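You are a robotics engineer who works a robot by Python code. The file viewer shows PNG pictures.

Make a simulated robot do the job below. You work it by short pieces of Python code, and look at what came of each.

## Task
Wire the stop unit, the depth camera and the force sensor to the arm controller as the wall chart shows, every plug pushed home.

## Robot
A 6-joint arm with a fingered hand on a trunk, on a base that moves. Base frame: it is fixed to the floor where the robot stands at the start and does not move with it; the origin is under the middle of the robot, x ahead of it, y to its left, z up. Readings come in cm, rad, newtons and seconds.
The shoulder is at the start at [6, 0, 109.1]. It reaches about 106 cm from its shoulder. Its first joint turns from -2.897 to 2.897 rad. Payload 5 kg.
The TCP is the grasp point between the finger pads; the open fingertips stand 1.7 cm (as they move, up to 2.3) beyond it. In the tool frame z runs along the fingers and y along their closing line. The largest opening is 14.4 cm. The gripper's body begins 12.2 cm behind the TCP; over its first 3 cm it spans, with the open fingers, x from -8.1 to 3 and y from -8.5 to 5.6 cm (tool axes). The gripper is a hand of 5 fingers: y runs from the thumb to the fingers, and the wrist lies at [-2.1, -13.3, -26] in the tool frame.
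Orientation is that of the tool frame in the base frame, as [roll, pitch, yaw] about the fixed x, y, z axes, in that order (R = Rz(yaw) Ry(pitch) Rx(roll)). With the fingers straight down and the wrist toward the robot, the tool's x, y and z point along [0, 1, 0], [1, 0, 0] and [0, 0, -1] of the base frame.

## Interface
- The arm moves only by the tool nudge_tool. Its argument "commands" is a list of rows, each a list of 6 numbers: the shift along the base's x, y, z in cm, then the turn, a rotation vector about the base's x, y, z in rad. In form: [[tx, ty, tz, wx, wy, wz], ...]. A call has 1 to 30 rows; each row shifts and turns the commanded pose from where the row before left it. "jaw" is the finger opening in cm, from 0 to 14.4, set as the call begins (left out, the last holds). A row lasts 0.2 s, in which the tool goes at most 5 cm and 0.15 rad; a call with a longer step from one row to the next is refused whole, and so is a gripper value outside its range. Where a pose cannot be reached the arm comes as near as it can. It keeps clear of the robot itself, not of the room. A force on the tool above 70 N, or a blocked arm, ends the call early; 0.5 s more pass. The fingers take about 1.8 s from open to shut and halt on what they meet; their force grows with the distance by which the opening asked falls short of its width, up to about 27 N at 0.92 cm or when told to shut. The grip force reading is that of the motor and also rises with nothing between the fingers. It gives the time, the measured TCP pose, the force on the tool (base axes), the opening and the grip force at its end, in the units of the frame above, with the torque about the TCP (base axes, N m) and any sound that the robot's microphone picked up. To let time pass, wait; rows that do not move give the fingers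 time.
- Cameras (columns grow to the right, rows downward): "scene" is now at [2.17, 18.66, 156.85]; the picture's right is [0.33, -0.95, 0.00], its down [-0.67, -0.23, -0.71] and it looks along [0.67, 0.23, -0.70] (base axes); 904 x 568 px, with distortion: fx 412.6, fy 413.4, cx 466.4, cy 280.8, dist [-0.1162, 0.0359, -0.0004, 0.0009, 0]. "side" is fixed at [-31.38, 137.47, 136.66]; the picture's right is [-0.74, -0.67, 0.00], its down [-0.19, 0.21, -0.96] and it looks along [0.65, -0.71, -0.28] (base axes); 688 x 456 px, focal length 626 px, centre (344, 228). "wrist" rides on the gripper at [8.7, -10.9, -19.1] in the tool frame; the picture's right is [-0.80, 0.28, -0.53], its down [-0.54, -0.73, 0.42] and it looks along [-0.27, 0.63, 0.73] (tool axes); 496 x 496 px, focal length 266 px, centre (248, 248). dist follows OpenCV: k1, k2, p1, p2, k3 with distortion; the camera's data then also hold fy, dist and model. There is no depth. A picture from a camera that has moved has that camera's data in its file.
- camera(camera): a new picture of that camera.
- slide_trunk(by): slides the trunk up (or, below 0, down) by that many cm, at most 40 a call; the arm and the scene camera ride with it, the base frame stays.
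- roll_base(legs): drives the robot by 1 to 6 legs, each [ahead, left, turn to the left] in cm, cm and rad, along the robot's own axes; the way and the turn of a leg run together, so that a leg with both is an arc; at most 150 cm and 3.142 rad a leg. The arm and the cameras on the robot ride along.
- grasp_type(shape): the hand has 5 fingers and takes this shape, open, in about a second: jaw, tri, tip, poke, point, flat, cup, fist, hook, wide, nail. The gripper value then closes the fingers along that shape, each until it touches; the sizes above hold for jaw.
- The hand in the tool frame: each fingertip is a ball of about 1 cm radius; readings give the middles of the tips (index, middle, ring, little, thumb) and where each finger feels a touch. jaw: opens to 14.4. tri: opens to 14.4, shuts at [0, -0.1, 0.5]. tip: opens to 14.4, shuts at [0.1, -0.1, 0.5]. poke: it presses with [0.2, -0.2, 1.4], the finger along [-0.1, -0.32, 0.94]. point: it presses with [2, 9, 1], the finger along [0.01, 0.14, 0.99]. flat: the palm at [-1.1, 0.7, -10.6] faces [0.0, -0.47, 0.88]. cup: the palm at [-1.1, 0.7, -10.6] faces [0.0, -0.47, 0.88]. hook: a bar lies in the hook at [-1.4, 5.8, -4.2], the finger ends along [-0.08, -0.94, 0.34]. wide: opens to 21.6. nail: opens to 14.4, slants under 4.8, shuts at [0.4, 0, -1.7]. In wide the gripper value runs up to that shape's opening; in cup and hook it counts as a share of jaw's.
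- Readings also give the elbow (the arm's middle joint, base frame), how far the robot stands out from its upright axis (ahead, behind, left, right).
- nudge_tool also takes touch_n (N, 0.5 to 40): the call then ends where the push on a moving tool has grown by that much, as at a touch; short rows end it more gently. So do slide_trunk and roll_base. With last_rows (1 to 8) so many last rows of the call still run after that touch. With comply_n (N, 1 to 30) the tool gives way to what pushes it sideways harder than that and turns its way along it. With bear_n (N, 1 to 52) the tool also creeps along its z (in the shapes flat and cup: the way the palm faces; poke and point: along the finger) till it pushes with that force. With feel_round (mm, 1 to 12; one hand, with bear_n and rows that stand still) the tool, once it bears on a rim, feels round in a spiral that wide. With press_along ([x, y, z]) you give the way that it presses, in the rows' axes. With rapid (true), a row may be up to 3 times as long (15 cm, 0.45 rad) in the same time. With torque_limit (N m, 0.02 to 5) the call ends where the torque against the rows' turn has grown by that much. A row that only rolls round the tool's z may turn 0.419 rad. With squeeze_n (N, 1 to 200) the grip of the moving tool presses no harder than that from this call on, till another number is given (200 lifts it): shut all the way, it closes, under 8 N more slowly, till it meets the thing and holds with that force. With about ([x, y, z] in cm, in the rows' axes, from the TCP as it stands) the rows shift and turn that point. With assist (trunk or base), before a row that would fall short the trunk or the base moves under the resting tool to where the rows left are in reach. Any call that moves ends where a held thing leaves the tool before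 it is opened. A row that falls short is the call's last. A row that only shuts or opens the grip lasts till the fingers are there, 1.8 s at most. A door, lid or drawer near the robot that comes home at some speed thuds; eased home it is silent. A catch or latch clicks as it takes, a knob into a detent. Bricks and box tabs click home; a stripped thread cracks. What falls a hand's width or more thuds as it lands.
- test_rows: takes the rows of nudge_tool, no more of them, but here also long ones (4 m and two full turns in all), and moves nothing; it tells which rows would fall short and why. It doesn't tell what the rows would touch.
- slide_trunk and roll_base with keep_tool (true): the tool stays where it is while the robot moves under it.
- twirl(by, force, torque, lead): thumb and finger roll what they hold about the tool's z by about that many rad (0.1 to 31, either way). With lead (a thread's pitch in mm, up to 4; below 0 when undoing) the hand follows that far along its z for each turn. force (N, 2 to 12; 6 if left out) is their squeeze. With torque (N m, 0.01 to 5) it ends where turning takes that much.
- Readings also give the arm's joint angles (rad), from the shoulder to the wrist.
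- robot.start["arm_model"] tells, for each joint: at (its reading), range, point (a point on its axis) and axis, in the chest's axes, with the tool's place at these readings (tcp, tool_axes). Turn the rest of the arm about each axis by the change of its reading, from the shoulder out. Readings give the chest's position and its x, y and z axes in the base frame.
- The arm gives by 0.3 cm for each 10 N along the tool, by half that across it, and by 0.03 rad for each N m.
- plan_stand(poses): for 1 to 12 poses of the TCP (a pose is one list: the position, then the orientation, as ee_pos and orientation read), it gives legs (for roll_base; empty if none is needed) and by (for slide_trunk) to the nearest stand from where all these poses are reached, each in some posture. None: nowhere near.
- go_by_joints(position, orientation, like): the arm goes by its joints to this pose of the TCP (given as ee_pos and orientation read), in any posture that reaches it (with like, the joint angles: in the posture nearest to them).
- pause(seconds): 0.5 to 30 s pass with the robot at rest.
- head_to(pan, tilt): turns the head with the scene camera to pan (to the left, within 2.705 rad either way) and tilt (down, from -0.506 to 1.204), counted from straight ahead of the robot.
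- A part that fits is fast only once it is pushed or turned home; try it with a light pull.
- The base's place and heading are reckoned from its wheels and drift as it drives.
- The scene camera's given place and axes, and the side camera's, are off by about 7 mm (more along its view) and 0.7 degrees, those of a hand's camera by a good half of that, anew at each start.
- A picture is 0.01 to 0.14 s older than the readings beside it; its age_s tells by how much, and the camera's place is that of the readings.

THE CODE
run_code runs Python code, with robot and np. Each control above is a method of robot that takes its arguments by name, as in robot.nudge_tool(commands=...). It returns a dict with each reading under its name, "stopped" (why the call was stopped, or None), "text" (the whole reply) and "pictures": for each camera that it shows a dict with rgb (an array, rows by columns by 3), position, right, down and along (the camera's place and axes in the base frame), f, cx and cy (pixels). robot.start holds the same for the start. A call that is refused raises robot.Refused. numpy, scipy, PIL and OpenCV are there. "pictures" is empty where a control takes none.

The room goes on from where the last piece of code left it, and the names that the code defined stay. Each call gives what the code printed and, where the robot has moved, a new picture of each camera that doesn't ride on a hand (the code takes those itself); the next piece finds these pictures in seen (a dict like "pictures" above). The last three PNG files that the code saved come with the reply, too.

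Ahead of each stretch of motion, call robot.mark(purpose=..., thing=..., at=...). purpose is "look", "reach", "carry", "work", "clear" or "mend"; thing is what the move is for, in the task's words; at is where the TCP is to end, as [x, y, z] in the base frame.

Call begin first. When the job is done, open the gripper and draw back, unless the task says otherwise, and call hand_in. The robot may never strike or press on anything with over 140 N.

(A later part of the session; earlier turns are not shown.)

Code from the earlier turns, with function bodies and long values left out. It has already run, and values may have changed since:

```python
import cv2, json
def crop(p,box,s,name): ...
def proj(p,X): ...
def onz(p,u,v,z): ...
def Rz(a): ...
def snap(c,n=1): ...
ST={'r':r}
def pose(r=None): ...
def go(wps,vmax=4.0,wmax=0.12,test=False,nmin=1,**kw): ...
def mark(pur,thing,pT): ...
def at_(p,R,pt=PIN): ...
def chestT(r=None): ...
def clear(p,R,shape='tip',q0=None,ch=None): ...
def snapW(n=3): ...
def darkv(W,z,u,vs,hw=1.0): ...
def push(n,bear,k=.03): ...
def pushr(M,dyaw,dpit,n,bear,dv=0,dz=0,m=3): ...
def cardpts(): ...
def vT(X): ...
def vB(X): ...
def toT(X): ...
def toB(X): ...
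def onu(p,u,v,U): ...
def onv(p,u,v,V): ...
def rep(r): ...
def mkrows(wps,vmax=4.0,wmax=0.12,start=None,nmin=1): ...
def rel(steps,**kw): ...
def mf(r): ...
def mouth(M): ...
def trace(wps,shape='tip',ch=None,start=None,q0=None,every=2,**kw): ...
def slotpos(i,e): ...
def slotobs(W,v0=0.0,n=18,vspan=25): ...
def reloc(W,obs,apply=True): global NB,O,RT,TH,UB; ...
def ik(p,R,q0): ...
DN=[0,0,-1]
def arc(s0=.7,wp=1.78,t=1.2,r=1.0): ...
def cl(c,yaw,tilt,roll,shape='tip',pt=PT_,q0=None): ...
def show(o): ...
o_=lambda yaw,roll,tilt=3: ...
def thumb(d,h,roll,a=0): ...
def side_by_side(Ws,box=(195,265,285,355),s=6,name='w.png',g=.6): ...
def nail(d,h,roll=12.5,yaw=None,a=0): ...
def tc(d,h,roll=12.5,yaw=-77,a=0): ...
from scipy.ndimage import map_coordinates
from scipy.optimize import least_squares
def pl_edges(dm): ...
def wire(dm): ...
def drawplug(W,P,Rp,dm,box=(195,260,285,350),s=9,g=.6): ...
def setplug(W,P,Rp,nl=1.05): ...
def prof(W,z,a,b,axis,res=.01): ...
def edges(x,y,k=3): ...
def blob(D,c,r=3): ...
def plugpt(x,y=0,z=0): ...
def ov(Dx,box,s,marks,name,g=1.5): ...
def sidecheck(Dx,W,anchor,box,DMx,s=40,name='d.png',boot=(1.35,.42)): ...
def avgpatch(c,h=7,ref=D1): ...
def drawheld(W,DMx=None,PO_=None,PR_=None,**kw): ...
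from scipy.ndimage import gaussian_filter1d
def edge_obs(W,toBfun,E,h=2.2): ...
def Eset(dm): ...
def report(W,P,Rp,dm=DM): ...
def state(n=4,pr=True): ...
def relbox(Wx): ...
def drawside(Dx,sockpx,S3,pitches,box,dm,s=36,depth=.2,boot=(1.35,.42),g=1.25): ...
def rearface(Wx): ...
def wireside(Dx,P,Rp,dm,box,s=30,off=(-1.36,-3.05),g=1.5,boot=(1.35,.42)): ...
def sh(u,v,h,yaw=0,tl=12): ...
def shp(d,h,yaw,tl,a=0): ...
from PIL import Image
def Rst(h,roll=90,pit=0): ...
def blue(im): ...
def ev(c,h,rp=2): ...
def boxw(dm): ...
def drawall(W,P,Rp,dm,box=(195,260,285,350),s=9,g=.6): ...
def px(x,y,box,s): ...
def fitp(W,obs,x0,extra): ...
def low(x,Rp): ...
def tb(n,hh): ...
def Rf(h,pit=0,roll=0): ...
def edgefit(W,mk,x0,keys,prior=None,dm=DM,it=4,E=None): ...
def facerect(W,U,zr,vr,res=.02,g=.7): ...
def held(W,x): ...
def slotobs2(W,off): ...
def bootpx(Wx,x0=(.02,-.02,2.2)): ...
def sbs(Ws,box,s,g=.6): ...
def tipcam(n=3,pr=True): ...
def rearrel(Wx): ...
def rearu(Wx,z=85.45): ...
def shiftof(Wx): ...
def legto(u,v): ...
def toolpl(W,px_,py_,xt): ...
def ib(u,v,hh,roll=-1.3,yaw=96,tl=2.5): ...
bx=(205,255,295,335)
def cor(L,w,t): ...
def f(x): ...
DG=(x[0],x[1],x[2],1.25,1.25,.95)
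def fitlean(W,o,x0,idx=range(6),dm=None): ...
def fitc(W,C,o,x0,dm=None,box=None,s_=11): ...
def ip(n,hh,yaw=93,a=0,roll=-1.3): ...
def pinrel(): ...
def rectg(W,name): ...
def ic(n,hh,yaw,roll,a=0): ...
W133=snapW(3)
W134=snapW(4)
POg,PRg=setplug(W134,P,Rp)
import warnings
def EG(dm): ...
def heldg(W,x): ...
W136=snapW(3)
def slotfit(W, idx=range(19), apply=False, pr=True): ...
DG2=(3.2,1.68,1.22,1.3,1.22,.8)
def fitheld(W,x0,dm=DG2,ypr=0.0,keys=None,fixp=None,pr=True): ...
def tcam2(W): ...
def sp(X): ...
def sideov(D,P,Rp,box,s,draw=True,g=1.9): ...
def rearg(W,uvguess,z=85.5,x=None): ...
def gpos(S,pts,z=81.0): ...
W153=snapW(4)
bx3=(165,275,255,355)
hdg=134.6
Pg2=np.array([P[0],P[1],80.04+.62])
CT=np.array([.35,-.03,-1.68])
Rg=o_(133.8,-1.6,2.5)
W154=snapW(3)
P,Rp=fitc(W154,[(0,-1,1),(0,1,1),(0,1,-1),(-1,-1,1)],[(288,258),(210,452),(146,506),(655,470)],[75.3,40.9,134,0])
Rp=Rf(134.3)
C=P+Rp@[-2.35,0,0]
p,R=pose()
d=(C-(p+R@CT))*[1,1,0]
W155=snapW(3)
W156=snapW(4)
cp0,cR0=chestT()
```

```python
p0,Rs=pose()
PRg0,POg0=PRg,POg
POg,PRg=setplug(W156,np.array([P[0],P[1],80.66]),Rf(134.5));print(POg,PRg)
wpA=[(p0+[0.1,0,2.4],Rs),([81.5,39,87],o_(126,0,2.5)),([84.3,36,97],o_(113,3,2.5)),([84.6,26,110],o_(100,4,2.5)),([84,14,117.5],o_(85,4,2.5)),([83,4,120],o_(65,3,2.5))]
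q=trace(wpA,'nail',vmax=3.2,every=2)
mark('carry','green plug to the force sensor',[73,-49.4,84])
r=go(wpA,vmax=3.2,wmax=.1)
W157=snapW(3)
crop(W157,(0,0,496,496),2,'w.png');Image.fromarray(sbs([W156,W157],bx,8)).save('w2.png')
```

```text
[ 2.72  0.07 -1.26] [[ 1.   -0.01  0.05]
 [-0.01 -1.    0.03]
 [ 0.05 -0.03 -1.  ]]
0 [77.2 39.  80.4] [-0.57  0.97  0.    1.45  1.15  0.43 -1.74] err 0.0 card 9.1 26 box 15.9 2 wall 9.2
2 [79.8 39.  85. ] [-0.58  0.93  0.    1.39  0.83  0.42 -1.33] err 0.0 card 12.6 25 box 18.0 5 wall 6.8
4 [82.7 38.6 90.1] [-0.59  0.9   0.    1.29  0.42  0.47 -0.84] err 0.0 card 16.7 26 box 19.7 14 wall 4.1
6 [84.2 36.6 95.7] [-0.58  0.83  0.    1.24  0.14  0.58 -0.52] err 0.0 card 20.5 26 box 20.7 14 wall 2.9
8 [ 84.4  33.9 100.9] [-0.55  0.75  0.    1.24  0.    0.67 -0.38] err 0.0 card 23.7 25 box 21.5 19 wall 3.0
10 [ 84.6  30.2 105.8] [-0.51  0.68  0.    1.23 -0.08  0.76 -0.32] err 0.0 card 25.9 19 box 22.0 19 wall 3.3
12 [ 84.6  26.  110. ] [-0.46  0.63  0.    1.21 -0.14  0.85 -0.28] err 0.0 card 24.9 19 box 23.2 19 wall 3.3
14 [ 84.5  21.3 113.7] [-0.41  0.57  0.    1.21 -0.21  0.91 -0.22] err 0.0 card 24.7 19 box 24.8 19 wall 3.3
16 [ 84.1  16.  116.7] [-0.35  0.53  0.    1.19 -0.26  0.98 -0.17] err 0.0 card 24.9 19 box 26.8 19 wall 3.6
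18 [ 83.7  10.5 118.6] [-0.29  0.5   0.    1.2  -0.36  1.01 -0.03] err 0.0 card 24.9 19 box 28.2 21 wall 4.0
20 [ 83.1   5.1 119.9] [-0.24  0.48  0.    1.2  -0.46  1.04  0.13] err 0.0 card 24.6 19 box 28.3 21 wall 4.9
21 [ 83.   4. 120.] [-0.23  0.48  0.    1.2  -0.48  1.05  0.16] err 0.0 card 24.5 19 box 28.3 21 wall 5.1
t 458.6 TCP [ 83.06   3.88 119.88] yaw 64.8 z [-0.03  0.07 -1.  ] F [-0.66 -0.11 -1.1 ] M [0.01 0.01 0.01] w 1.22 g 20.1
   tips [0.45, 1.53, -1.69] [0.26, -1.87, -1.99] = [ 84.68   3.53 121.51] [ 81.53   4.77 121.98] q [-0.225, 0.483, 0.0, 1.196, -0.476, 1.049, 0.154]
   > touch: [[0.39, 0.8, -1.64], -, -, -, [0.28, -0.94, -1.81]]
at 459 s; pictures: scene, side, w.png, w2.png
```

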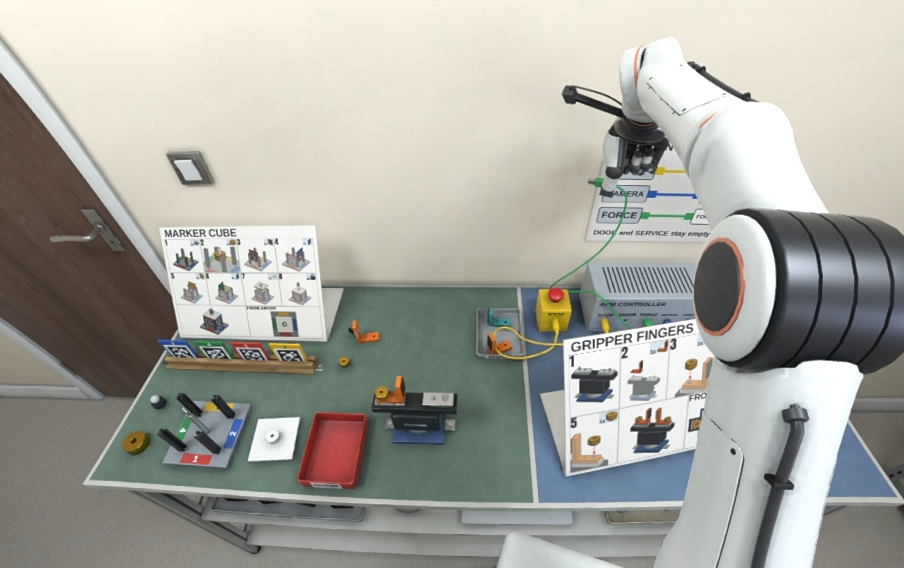

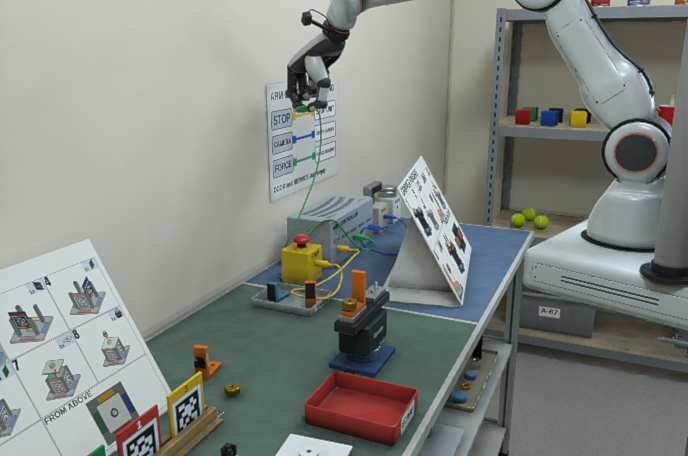

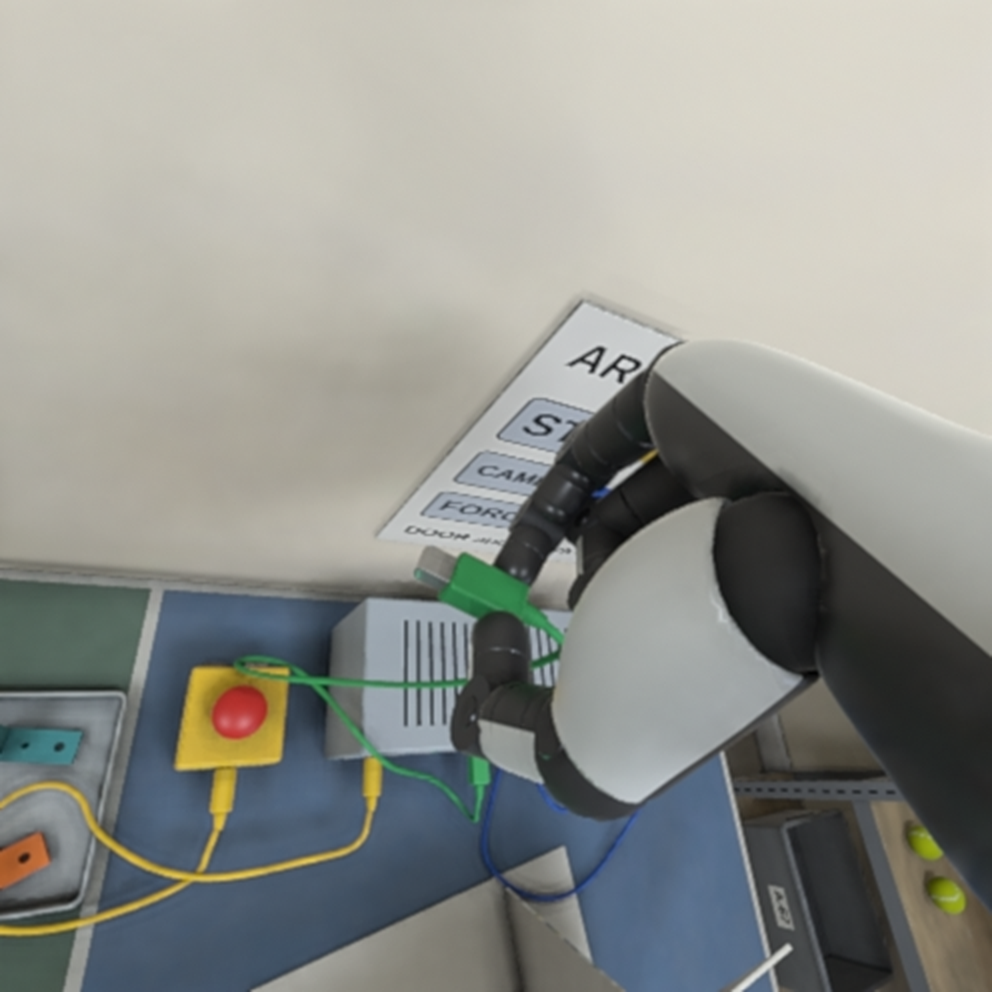

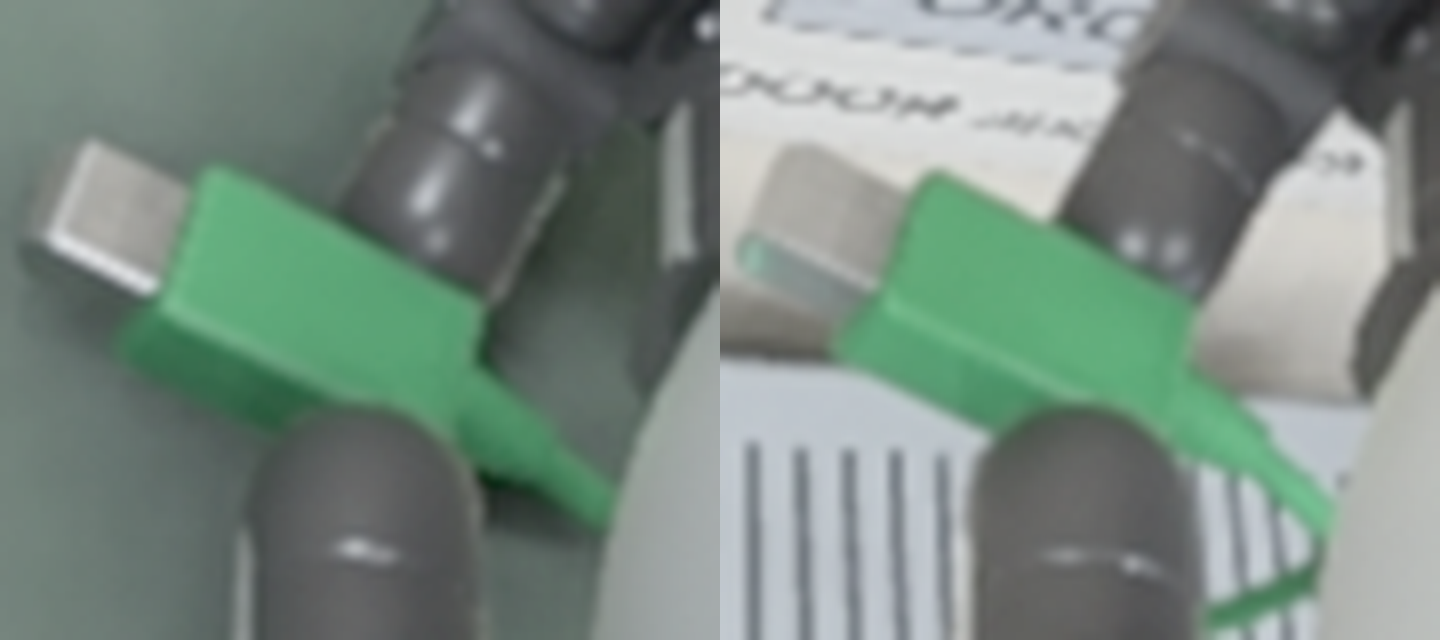

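```python
crop(W157,(70,300,270,430),6,'w2.png')
xh=fitheld(W157,[.33,0,-1.2,0,0,0],ypr=-.05)
leg=legto(4.2,-10);print(leg)
r=rep(robot.roll_base(legs=[leg]))
W158=snapW(3);crop(W158,(0,0,496,496),2,'w.png')
```

```text
[ 0.63 -0.24 -1.64  3.04  2.35 -0.01] tip [ 4.31 -0.47 -1.33] far_f -0.33/-0 far_m 0.28/3 near_bot 0.00/-1 rear -0.07/13 front 0.10/3 fvert -0.12/-2 nfar 0.18/3 nbot -0.41/-3
[7.3109634604775735, -22.690784819516324, 0.0]
t 460.7 TCP [ 82.83 -19.82 119.96] yaw 64.7 z [-0.03  0.06 -1.  ] F [-0.17 -0.89 -0.9 ] M [0.   0.   0.01] w 1.22 g 20.3
   tips [0.45, 1.53, -1.69] [0.26, -1.87, -1.99] = [ 84.46 -20.16 121.58] [ 81.32 -18.91 122.06] q [-0.229, 0.483, 0.0, 1.196, -0.485, 1.051, 0.157]
   > touch: [[0.41, 0.84, -1.69], -, -, -, [0.26, -0.99, -1.8]]
at 461 s; pictures: scene, side, w2.png, w.png
```

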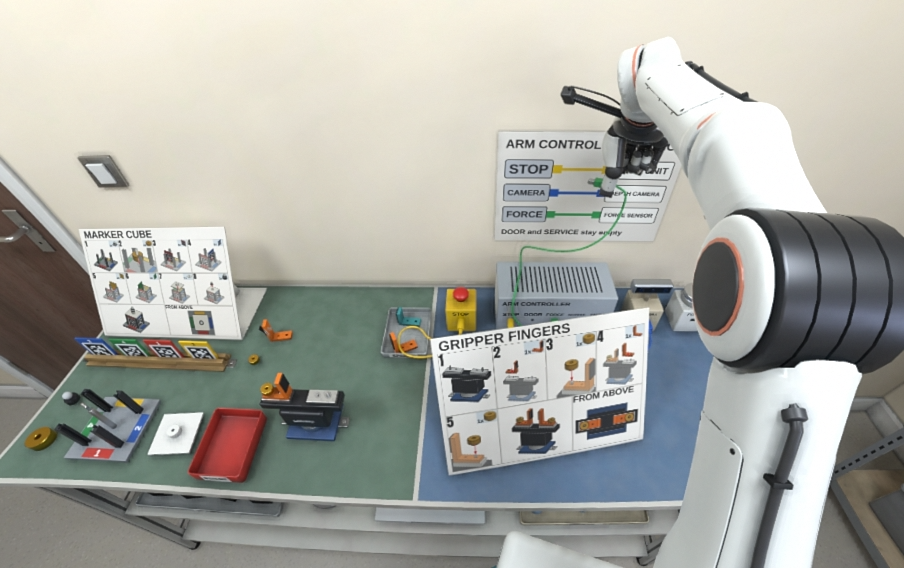

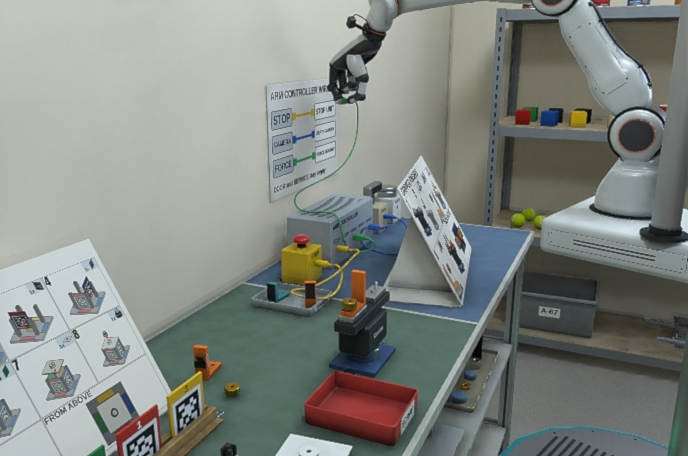

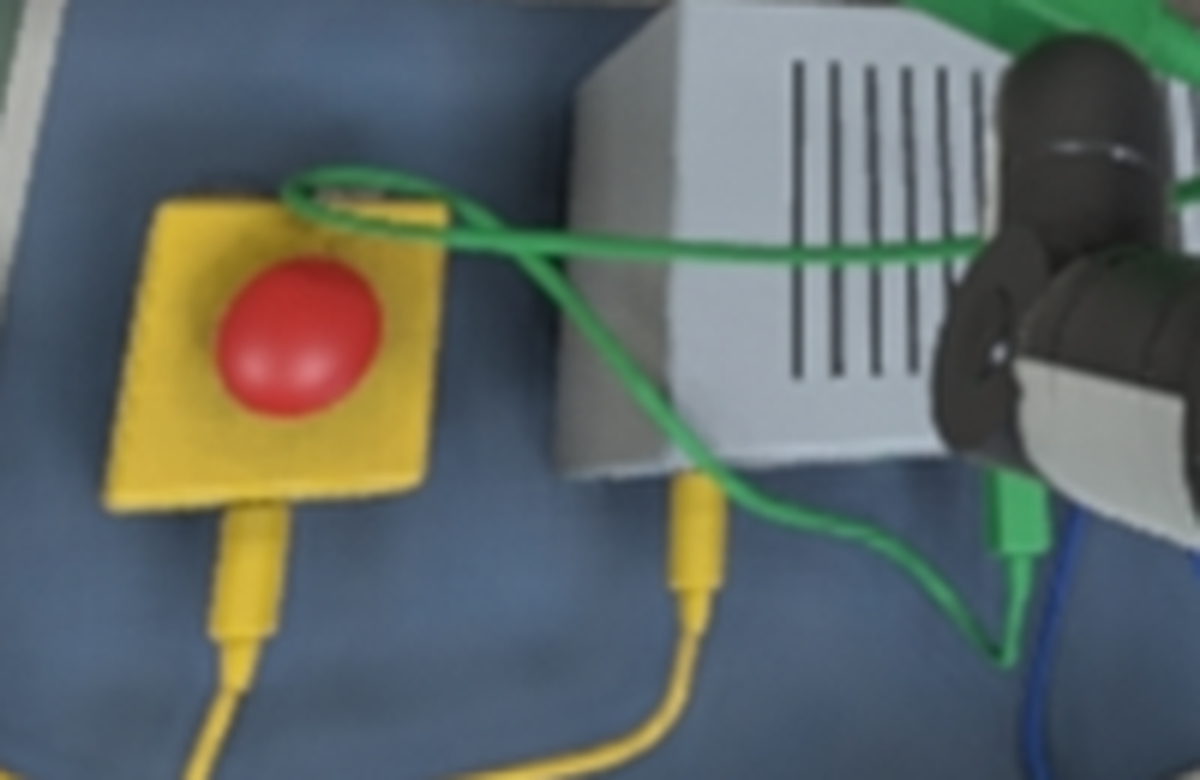

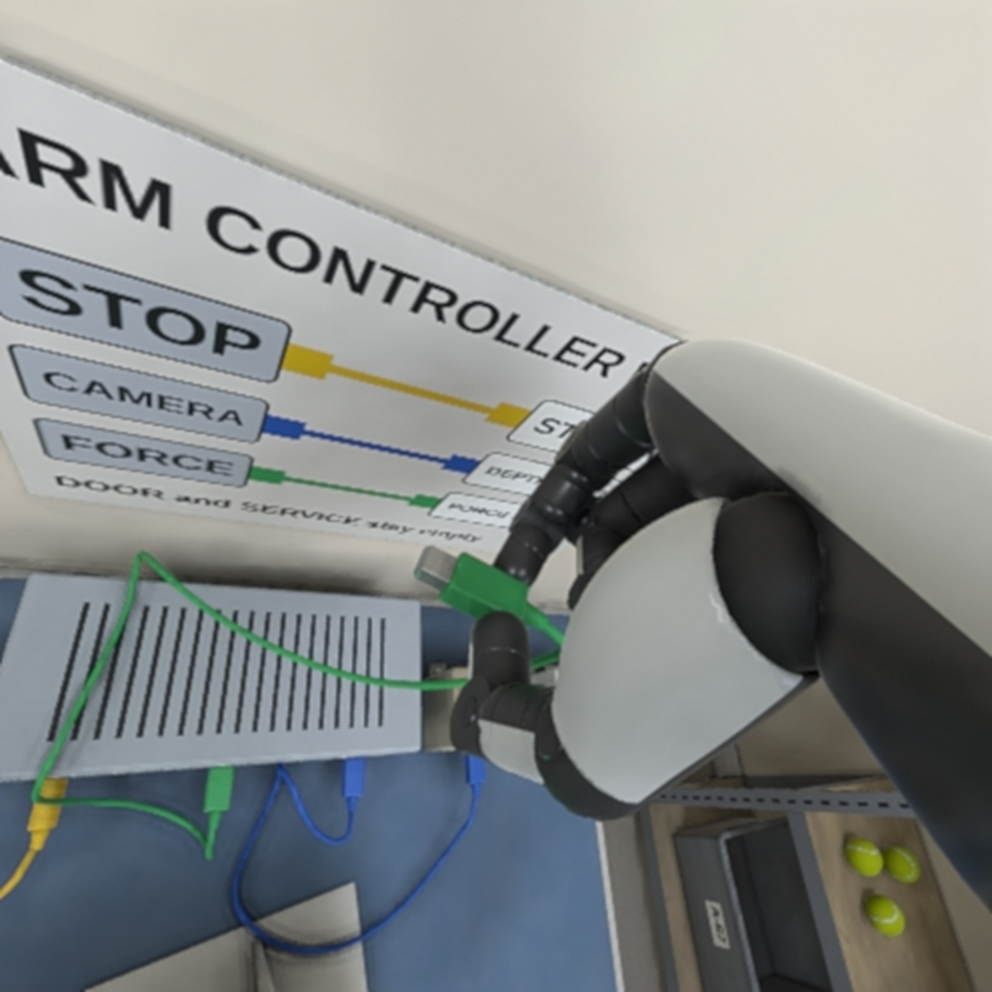

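```python
with warnings.catch_warnings():
    warnings.simplefilter('ignore');x,ob=slotfit(W158,range(3,19))
im=cv2.resize(W158['rgb'],None,fx=5,fy=5,interpolation=cv2.INTER_CUBIC)
for i,e,uv in ob: cv2.circle(im,tuple(((uv+.5)*5).astype(int)),3,(255,0,0),-1)
for i in range(19):
    for e in (0,1): cv2.circle(im,tuple(((proj(W158,toB(slotpos(i,e)))+.5)*5).astype(int)),2,(0,255,0),-1)
Image.fromarray(im[1350:2050,0:1300]).save('w.png')
wpB=[([77,-26,118],o_(45,2,2.5)),([71.5,-37,111],o_(33,1,2.5)),([69.5,-46,96],o_(24,-1,3))]
q=trace(wpB,'nail',vmax=3,every=2)
pp,R_=wpB[-1];cpos=pp+R_@np.array([8.7,-10.9,-19.1]);d=R_.T@(np.array([78.15,-49.4,85])-cpos)
print(cpos,248+266*(d@[-.8,.28,-.53])/(d@[-.27,.63,.73]),248+266*(d@[-.54,-.73,.42])/(d@[-.27,.63,.73]))
```

```text
shift [ 0.07 -0.32 -0.07] rot deg -0.23 rms 0.29 32
0 [ 82.1 -20.5 119.8] [-0.23  0.46  0.    1.23 -0.51  1.04  0.21] err 0.0 card 20.4 19 box 28.1 21 wall 6.1
2 [ 78.4 -24.2 118.7] [-0.2   0.37  0.    1.39 -0.64  1.01  0.47] err 0.0 card 17.2 19 box 26.4 21 wall 10.3
4 [ 75.5 -28.4 116.9] [-0.15  0.32  0.    1.51 -0.71  0.98  0.64] err 0.0 card 13.8 19 box 24.3 21 wall 13.8
6 [ 73.  -33.  114.2] [-0.08  0.3   0.    1.6  -0.74  0.9   0.73] err 0.0 card 10.9 19 box 21.9 21 wall 16.6
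8 [ 71.5 -37.1 110.9] [-0.02  0.33  0.    1.65 -0.78  0.83  0.84] err 0.0 card 9.7 19 box 19.2 21 wall 18.6
10 [ 70.5 -40.4 106.9] [ 0.03  0.37  0.    1.69 -0.83  0.73  0.96] err 0.0 card 10.2 19 box 15.9 21 wall 19.8
12 [ 69.8 -43.4 102.1] [ 0.07  0.45  0.    1.72 -0.92  0.64  1.12] err 0.0 card 11.9 18 box 12.7 21 wall 20.8
14 [ 69.5 -45.6  97. ] [ 0.1   0.54  0.    1.72 -1.05  0.58  1.32] err 0.0 card 11.9 15 box 9.6 21 wall 21.3
15 [ 69.5 -46.   96. ] [ 0.1   0.56  0.    1.72 -1.08  0.57  1.36] err 0.0 card 11.5 15 box 8.9 21 wall 21.3
[ 71.95 -32.61 115.34] 176.59667748383404 261.09117479027094
at 461 s; pictures: w.png
```

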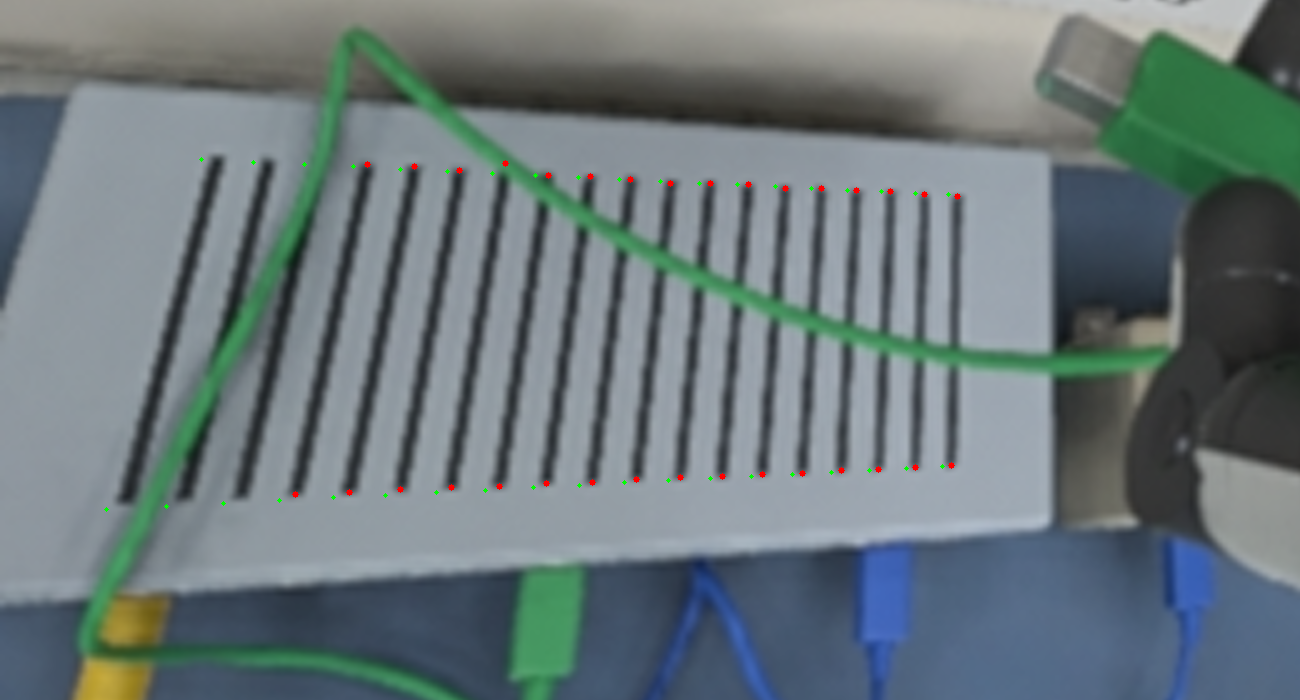

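```python
with warnings.catch_warnings():
    warnings.simplefilter('ignore');x,ob=slotfit(W158,range(3,19),apply=True)
rep(ST['r'])
wpB=[([77,-25,118],o_(45,2,2.5)),([71.3,-36,111],o_(33,1,2.5)),([69.5,-47,93],o_(21,-1,3))]
r=go(wpB,vmax=3,wmax=.1)
W159=snapW(5);D159=snap('side',5)
crop(W159,(0,0,496,496),2,'w.png');crop(D159,(290,150,440,270),7,'s.png')
Image.fromarray(sbs([W159],(140,200,290,340),7,g=.7)).save('w2.png')
```

```text
shift [ 0.07 -0.32 -0.07] rot deg -0.23 rms 0.29 32
t 460.7 TCP [ 82.79 -19.49 119.96] yaw 64.9 z [-0.03  0.06 -1.  ] F [-0.17 -0.89 -0.9 ] M [0.   0.   0.01] w 1.22 g 20.3
   tips [0.45, 1.53, -1.69] [0.26, -1.87, -1.99] = [ 84.42 -19.82 121.58] [ 81.28 -18.58 122.06] q [-0.229, 0.483, 0.0, 1.196, -0.485, 1.051, 0.157]
   > touch: [[0.41, 0.84, -1.69], -, -, -, [0.26, -0.99, -1.8]]
t 464.8 TCP [ 69.32 -46.94  93.  ] yaw 21.3 z [ 0.06  0.01 -1.  ] F [-0.83  0.36  0.2 ] M [ 0.01 -0.03 -0.02] w 1.22 g 19.5
   tips [0.45, 1.53, -1.69] [0.45, -1.75, -1.88] = [ 70.2  -48.22  94.73] [ 69.   -45.16  94.88] q [0.113, 0.628, 0.0, 1.695, -1.15, 0.564, 1.478]
   > touch: [[0.42, 0.86, -1.72], -, -, -, [0.3, -1.02, -1.86]]
at 465 s; pictures: scene, side, w.png, s.png, w2.png
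```

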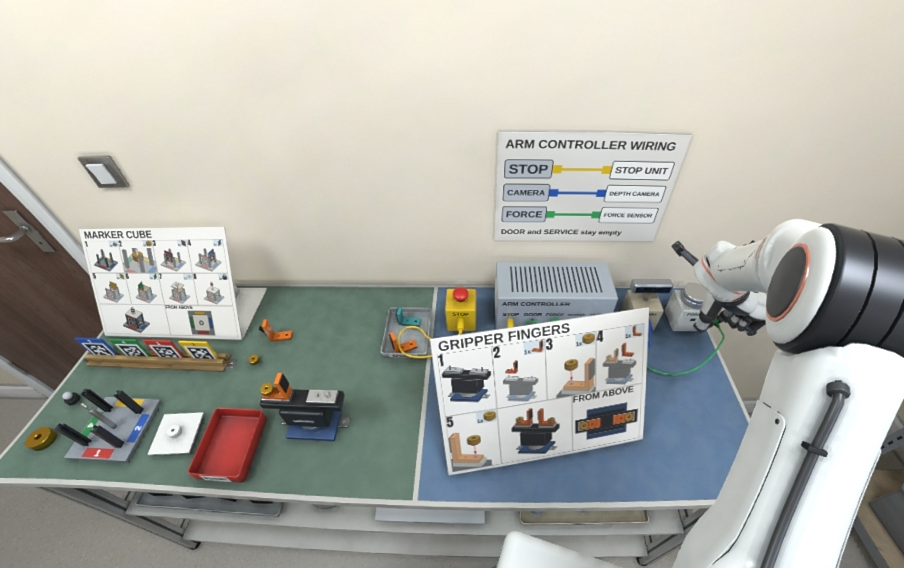

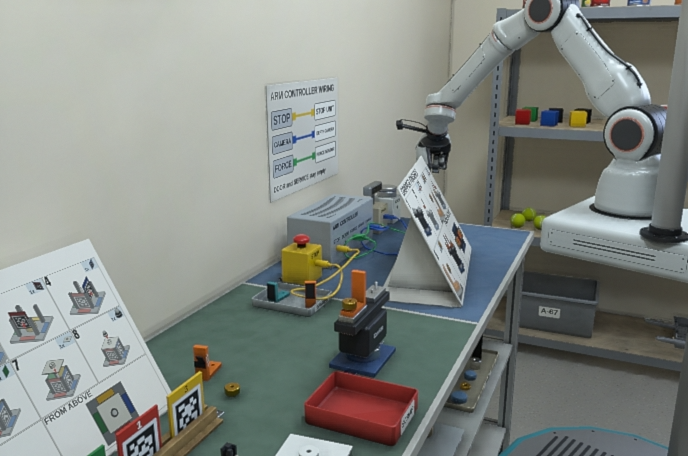

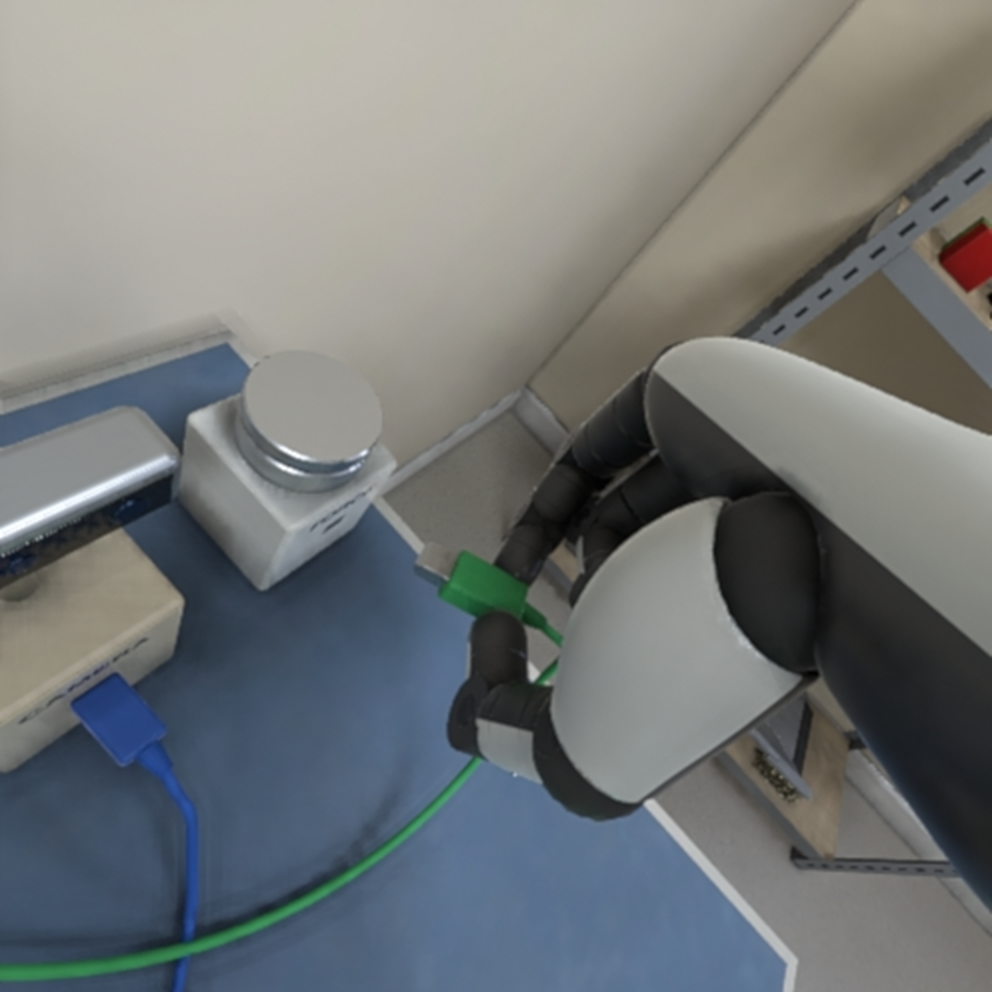

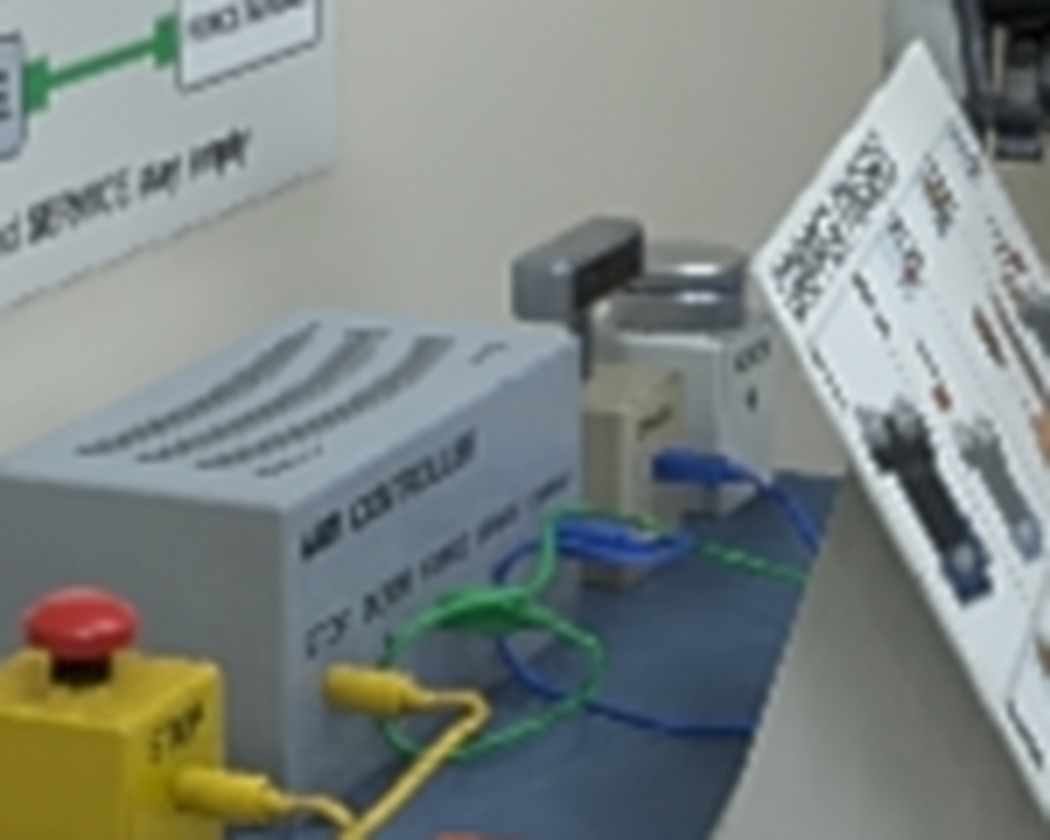

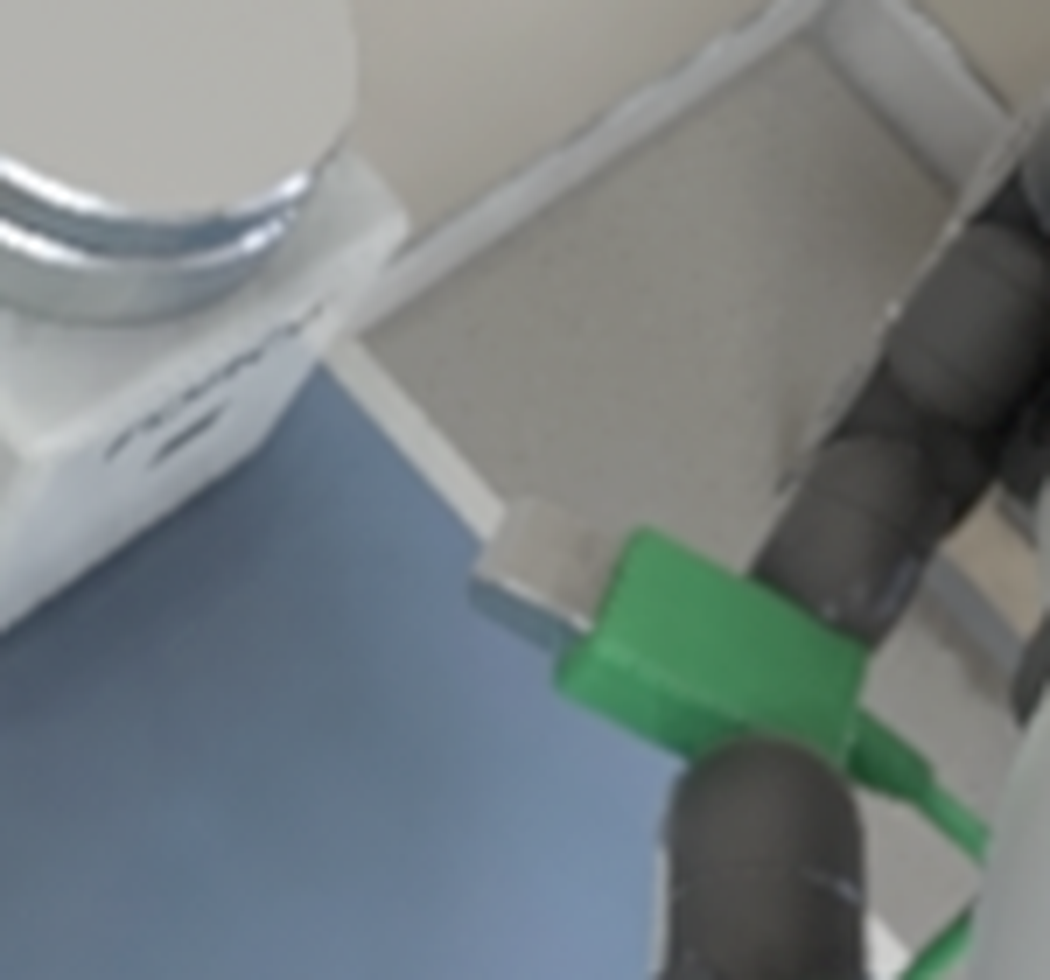

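```python
bx4=(85,190,205,305)
Image.fromarray(sbs([W159],bx4,10,g=1.2)).save('w2.png')
```

```text
at 465 s; pictures: w2.png
```

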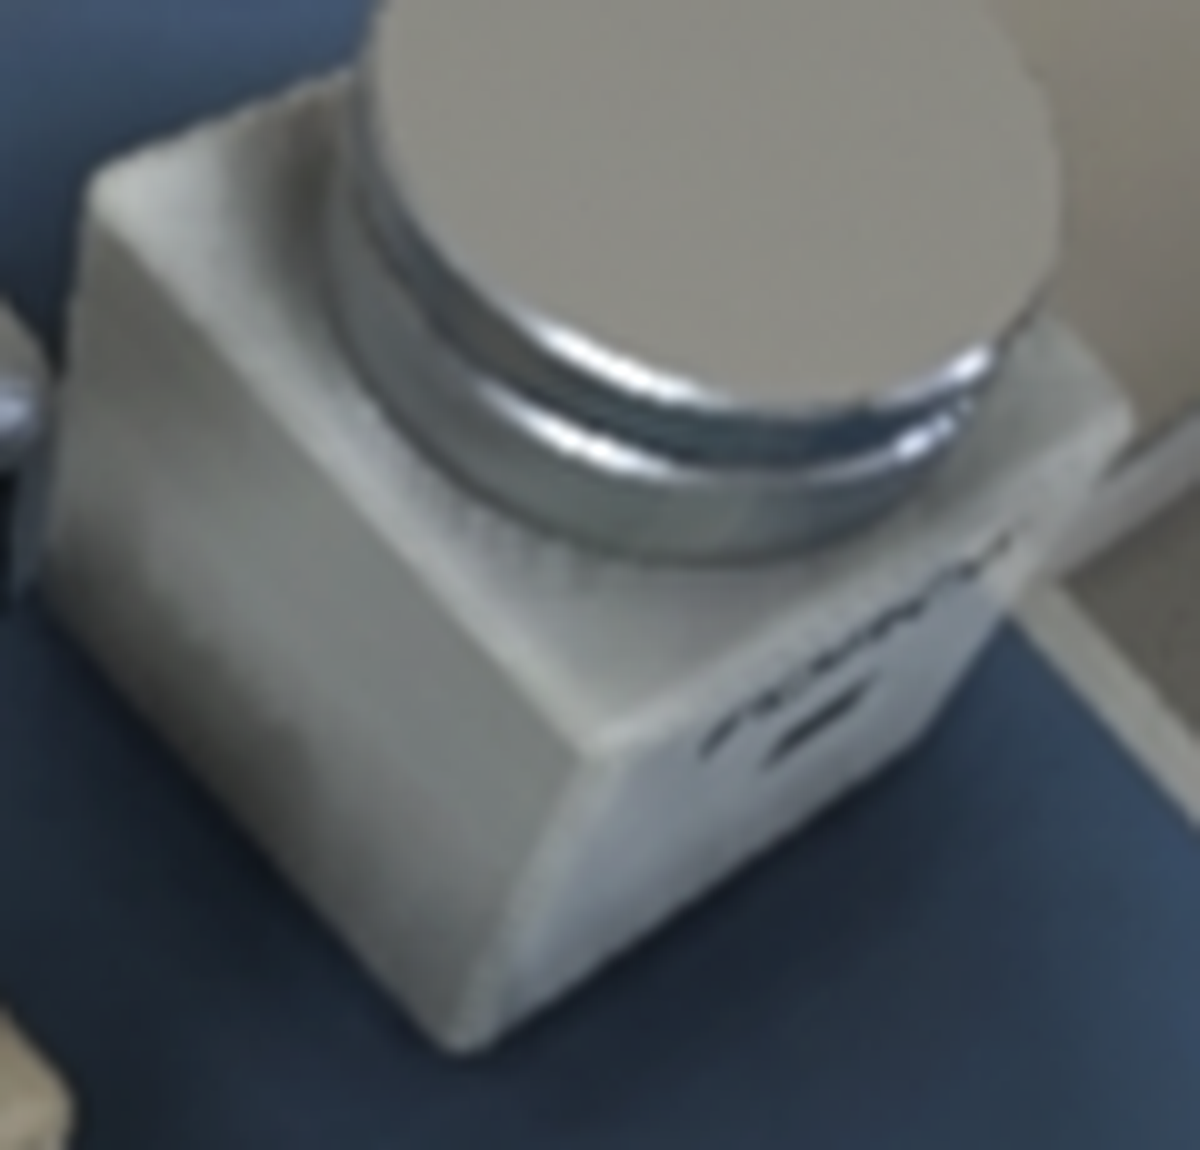

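```python
def fsE(y):
    uF,vL,vR,uB,zT=y[:5];b=.12;z0=80.04
    return {'bf':([uF,vL-.6,z0+b],[uF,vR+.6,z0+b]),'bl':([uF+.6,vL,z0+b],[uB-1.5,vL,z0+b]),
      'rf':([uF+b/2,vR+b/2,z0+.6],[uF+b/2,vR+b/2,z0+3.2]),'tr':([uF+.4,vR+b,zT],[uF+1.8,vR+b,zT]),
      'tb':([uB-b,vL-.5,zT],[uB-b,vL-2.6,zT]),'lb':([uB-b,vL,zT-.6],[uB-b,vL,zT-3]),
      'tl':([uF+.8,vL-b/2,zT-b/2],[uB-.8,vL-b/2,zT-b/2])}
def fsT(y):
    c=np.array([y[0],(y[1]+y[2])/2,0]);return lambda X:(X-c)@Rz(np.radians(y[5])).T+c
y=np.array([78.2,-45.5,-53.1,85.8,88.4,0])
# coarse from hand-picked corners
def cor(y):
    uF,vL,vR,uB,zT=y[:5];return fsT(y)(np.array([[uF,vL,80.04],[uF,vR,80.04],[uF,vR,zT],[uF,vL,zT],[uB,vL,zT],[uB,vL,80.04]]))
o=np.array([px(*q,bx4,10) for q in [(460,1063),(922,745),(1138,412),(598,752),(86,182),(40,592)]])
s_=least_squares(lambda y:(proj(W159,toB(cor(y)))-o).ravel(),y);y=s_.x;print(y,s_.fun.round(1))
for it in range(3):
    E={k:np.array(v) for k,v in fsE(y).items() if k!='tl'}
    ob=edge_obs(W159,lambda X:toB(fsT(y)(X)),E,h=1.5)
    def f(yy):
        E2=fsE(yy);out=[]
        for k,(X,uv,nn,off,g) in ob.items():
            a,b=np.array(E2[k]);XX=a+(b-a)*np.linspace(0,1,len(X))[:,None];out.append(((proj(W159,toB(fsT(yy)(XX)))-uv)@nn)/np.sqrt(len(X)/4))
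        return np.concatenate(out+[(proj(W159,toB(cor(yy)))[3]-o[3])*.7])
    s_=least_squares(f,y,loss='soft_l1',f_scale=.3);y=s_.x;print(y.round(2),np.sqrt(np.mean(s_.fun**2)).round(2))
FS=y.copy()
g=W159['rgb'].astype(float).mean(2);x0_,y0_=px(820,725,bx4,10)
ys,xs=np.mgrid[int(y0_)-6:int(y0_)+8,int(x0_)-7:int(x0_)+8]
PP=np.array([onu(W159,a,b,FS[0]) for a,b in zip(xs.ravel(),ys.ravel())]);m=(abs(PP[:,2]-84.9)<1.15)&(abs(PP[:,1]-(FS[1]+FS[2])/2)<1.4)
wgt=np.clip(np.percentile(g[ys,xs].ravel()[m],80)-g[ys,xs].ravel()[m]-12,0,None);sk=np.array([np.average(xs.ravel()[m],weights=wgt),np.average(ys.ravel()[m],weights=wgt)])
print('socket px',sk,onu(W159,*sk,FS[0]),'box mid',(FS[1]+FS[2])/2)
im=sbs([W159],bx4,10,g=1.2)
C_=(proj(W159,toB(cor(FS)))+.5-bx4[:2])*10
for a,b in [(0,1),(1,2),(2,3),(3,0),(3,4),(4,5),(5,0)]: cv2.line(im,tuple(C_[a].astype(int)),tuple(C_[b].astype(int)),(255,60,0),1)
cv2.drawMarker(im,tuple(((sk+.5-bx4[:2])*10).astype(int)),(255,255,0),0,10,1)
Image.fromarray(im).save('w2.png')
Image.fromarray(facerect(W159,FS[0],(79.5,89.5),(-54.5,-44.5),res=.0125,g=1)).save('w.png')
```

```text
[ 78.16 -44.9  -52.19  85.44  88.34  -0.46] [-0.8 -0.1 -0.4 -0.9  0.1  0.4  0.6  0.5  0.3 -0.4 -0.1  0.2]
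[ 78.09 -44.84 -52.26  85.51  88.44  -0.51] 0.07
[ 78.09 -44.84 -52.23  85.53  88.54  -0.57] 0.08
[ 78.09 -44.84 -52.23  85.53  88.54  -0.58] 0.08
socket px [166.17 261.81] [ 78.09 -48.72  84.68] box mid -48.534023596972204
at 465 s; pictures: w2.png, w.png
```

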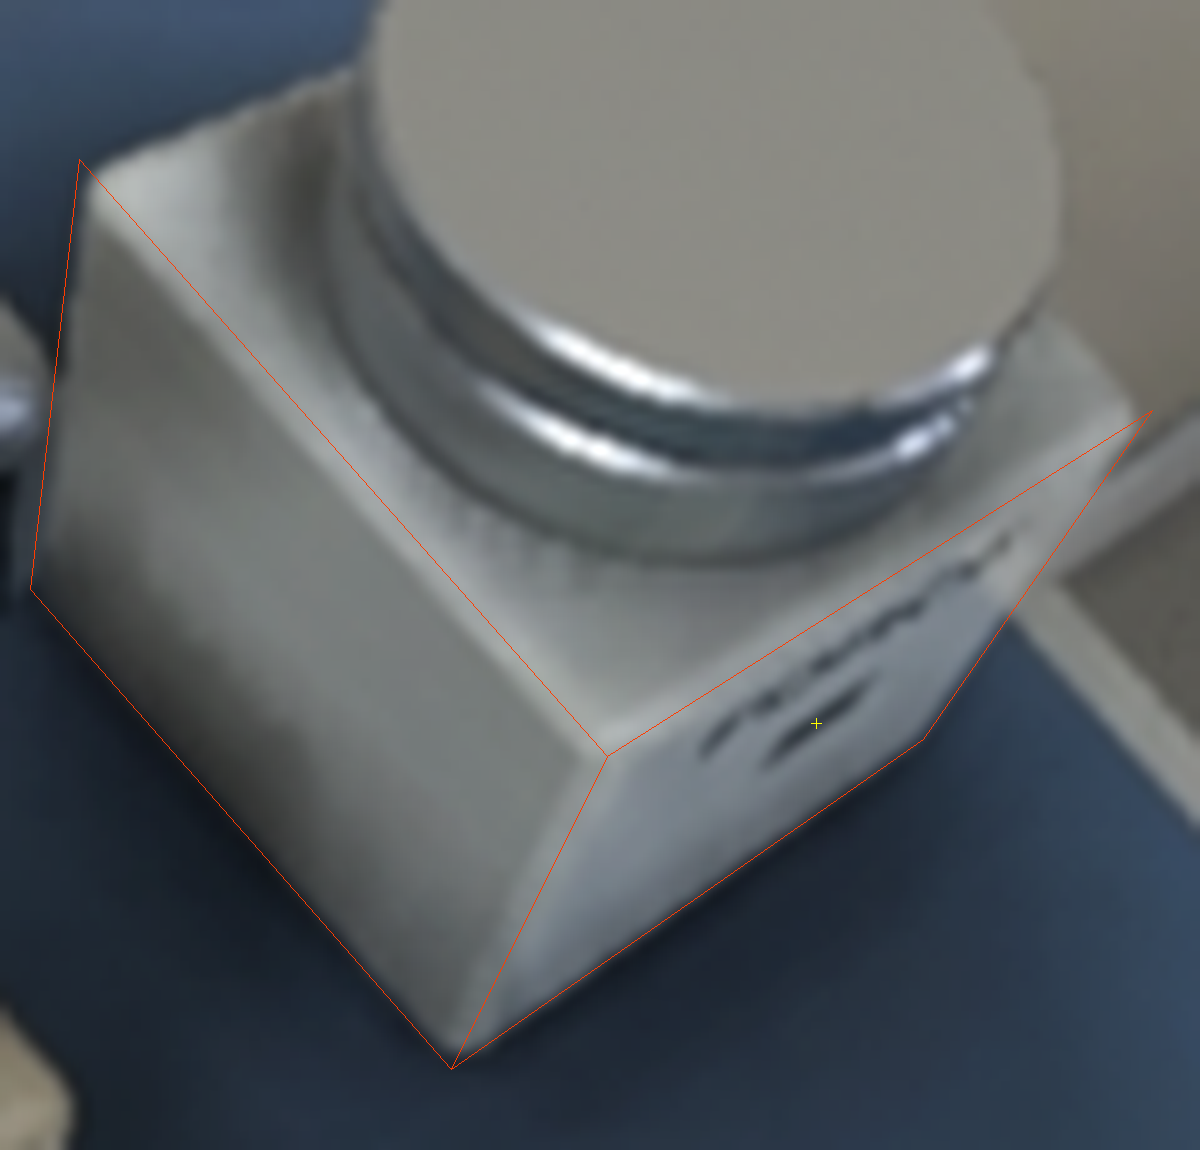

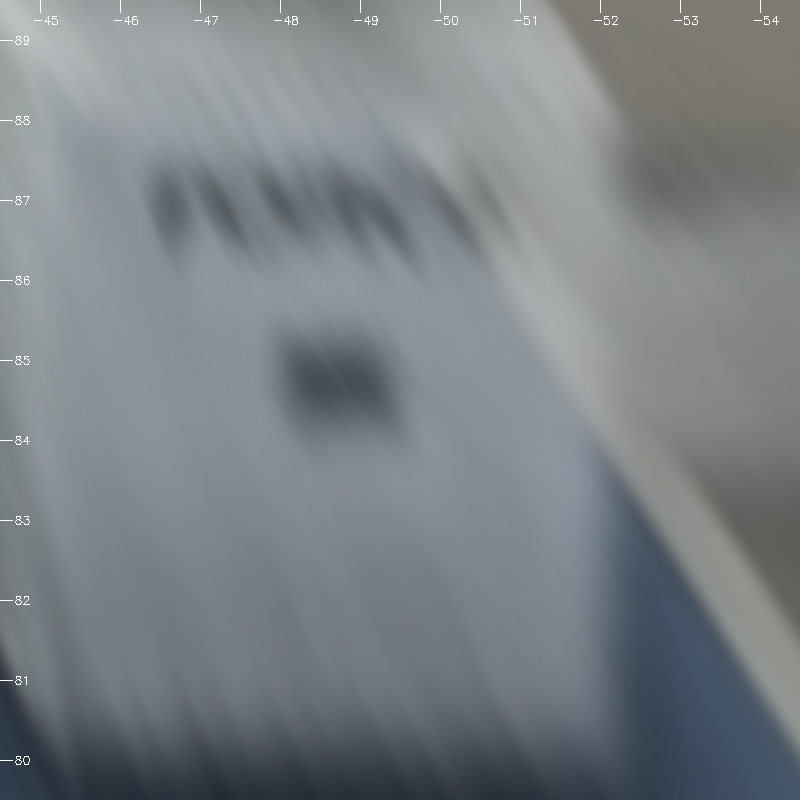

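```python
def circ_obs(W,c,r_,ang,h=2.5):
    X=np.array(c)+r_*np.c_[np.cos(ang),np.sin(ang),0*ang];X2=np.array(c)+r_*np.c_[np.cos(ang+.01),np.sin(ang+.01),0*ang]
    uv=proj(W,toB(X));d=proj(W,toB(X2))-uv;d/=np.linalg.norm(d,axis=1)[:,None];nn=np.c_[-d[:,1],d[:,0]]
    ts=np.arange(-h,h+.01,.05);Pp=uv[:,None]+ts[None,:,None]*nn[:,None];img=W['rgb'].astype(float)
    I=np.stack([map_coordinates(img[...,k],[Pp[...,1],Pp[...,0]],order=3,mode='nearest') for k in range(3)],-1)
    G=np.linalg.norm(gaussian_filter1d(I,5,axis=1,order=1),axis=2);j=G.argmax(1)
    return uv+ts[j][:,None]*nn,nn,G.max(1)
cc=np.array([(FS[0]+FS[3])/2,(FS[1]+FS[2])/2])
e_=np.array([[243,396],[290,351],[350,362],[382,410],[366,448],[330,460],[280,447]])/2-.25
for zc in (91.0,91.5,92):
    Q=np.array([toT(onz(W159,*q_,zc))[:2] for q_ in e_]);s_=least_squares(lambda c:np.linalg.norm(Q-c[:2],axis=1)-c[2],[*cc,3.2]);print(zc,s_.x,s_.fun.round(2))
print(cc)
xh=fitheld(W159,[.33,0,-1.2,0,0,0],ypr=-.1)
for fp in (0,): xh=fitheld(W159,[.33,0,-1.2,0,0,0],ypr=-.1,fixp=fp)
P,Rp,po,pr=heldg(W159,xh)
Image.fromarray(np.concatenate([drawall(W159,P,Rp,DG2,(200,260,290,335),9,g=.6),sbs([W136],(200,260,290,335),9)],1)).save('w2.png')
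```

```text
91.0 [ 82.12 -49.08   3.28] [ 0.02 -0.16  0.19 -0.04 -0.09  0.    0.08]
91.5 [ 81.89 -48.72   3.2 ] [ 0.02 -0.16  0.18 -0.04 -0.08  0.    0.08]
92 [ 81.65 -48.36   3.12] [ 0.02 -0.16  0.18 -0.04 -0.08  0.    0.08]
[ 81.81 -48.53]
[ 0.61 -0.17 -1.47 -2.02  3.4   0.04] tip [ 4.28 -0.07 -1.08] far_f 0.03/-1 far_m -0.15/2 near_bot 0.27/0 rear 0.00/-1 front -0.04/0 fvert 0.06/-17 nfar 0.39/-10 nbot -0.02/1
[ 0.69 -0.26 -1.61 -0.59  0.62 -0.01] tip [ 4.39 -0.26 -1.39] far_f 0.20/-2 far_m -0.13/2 near_bot 0.07/0 rear -0.20/0 front 0.14/2 fvert 0.00/-18 nfar 0.14/-10 nbot 0.06/1
at 465 s; pictures: w2.png
```

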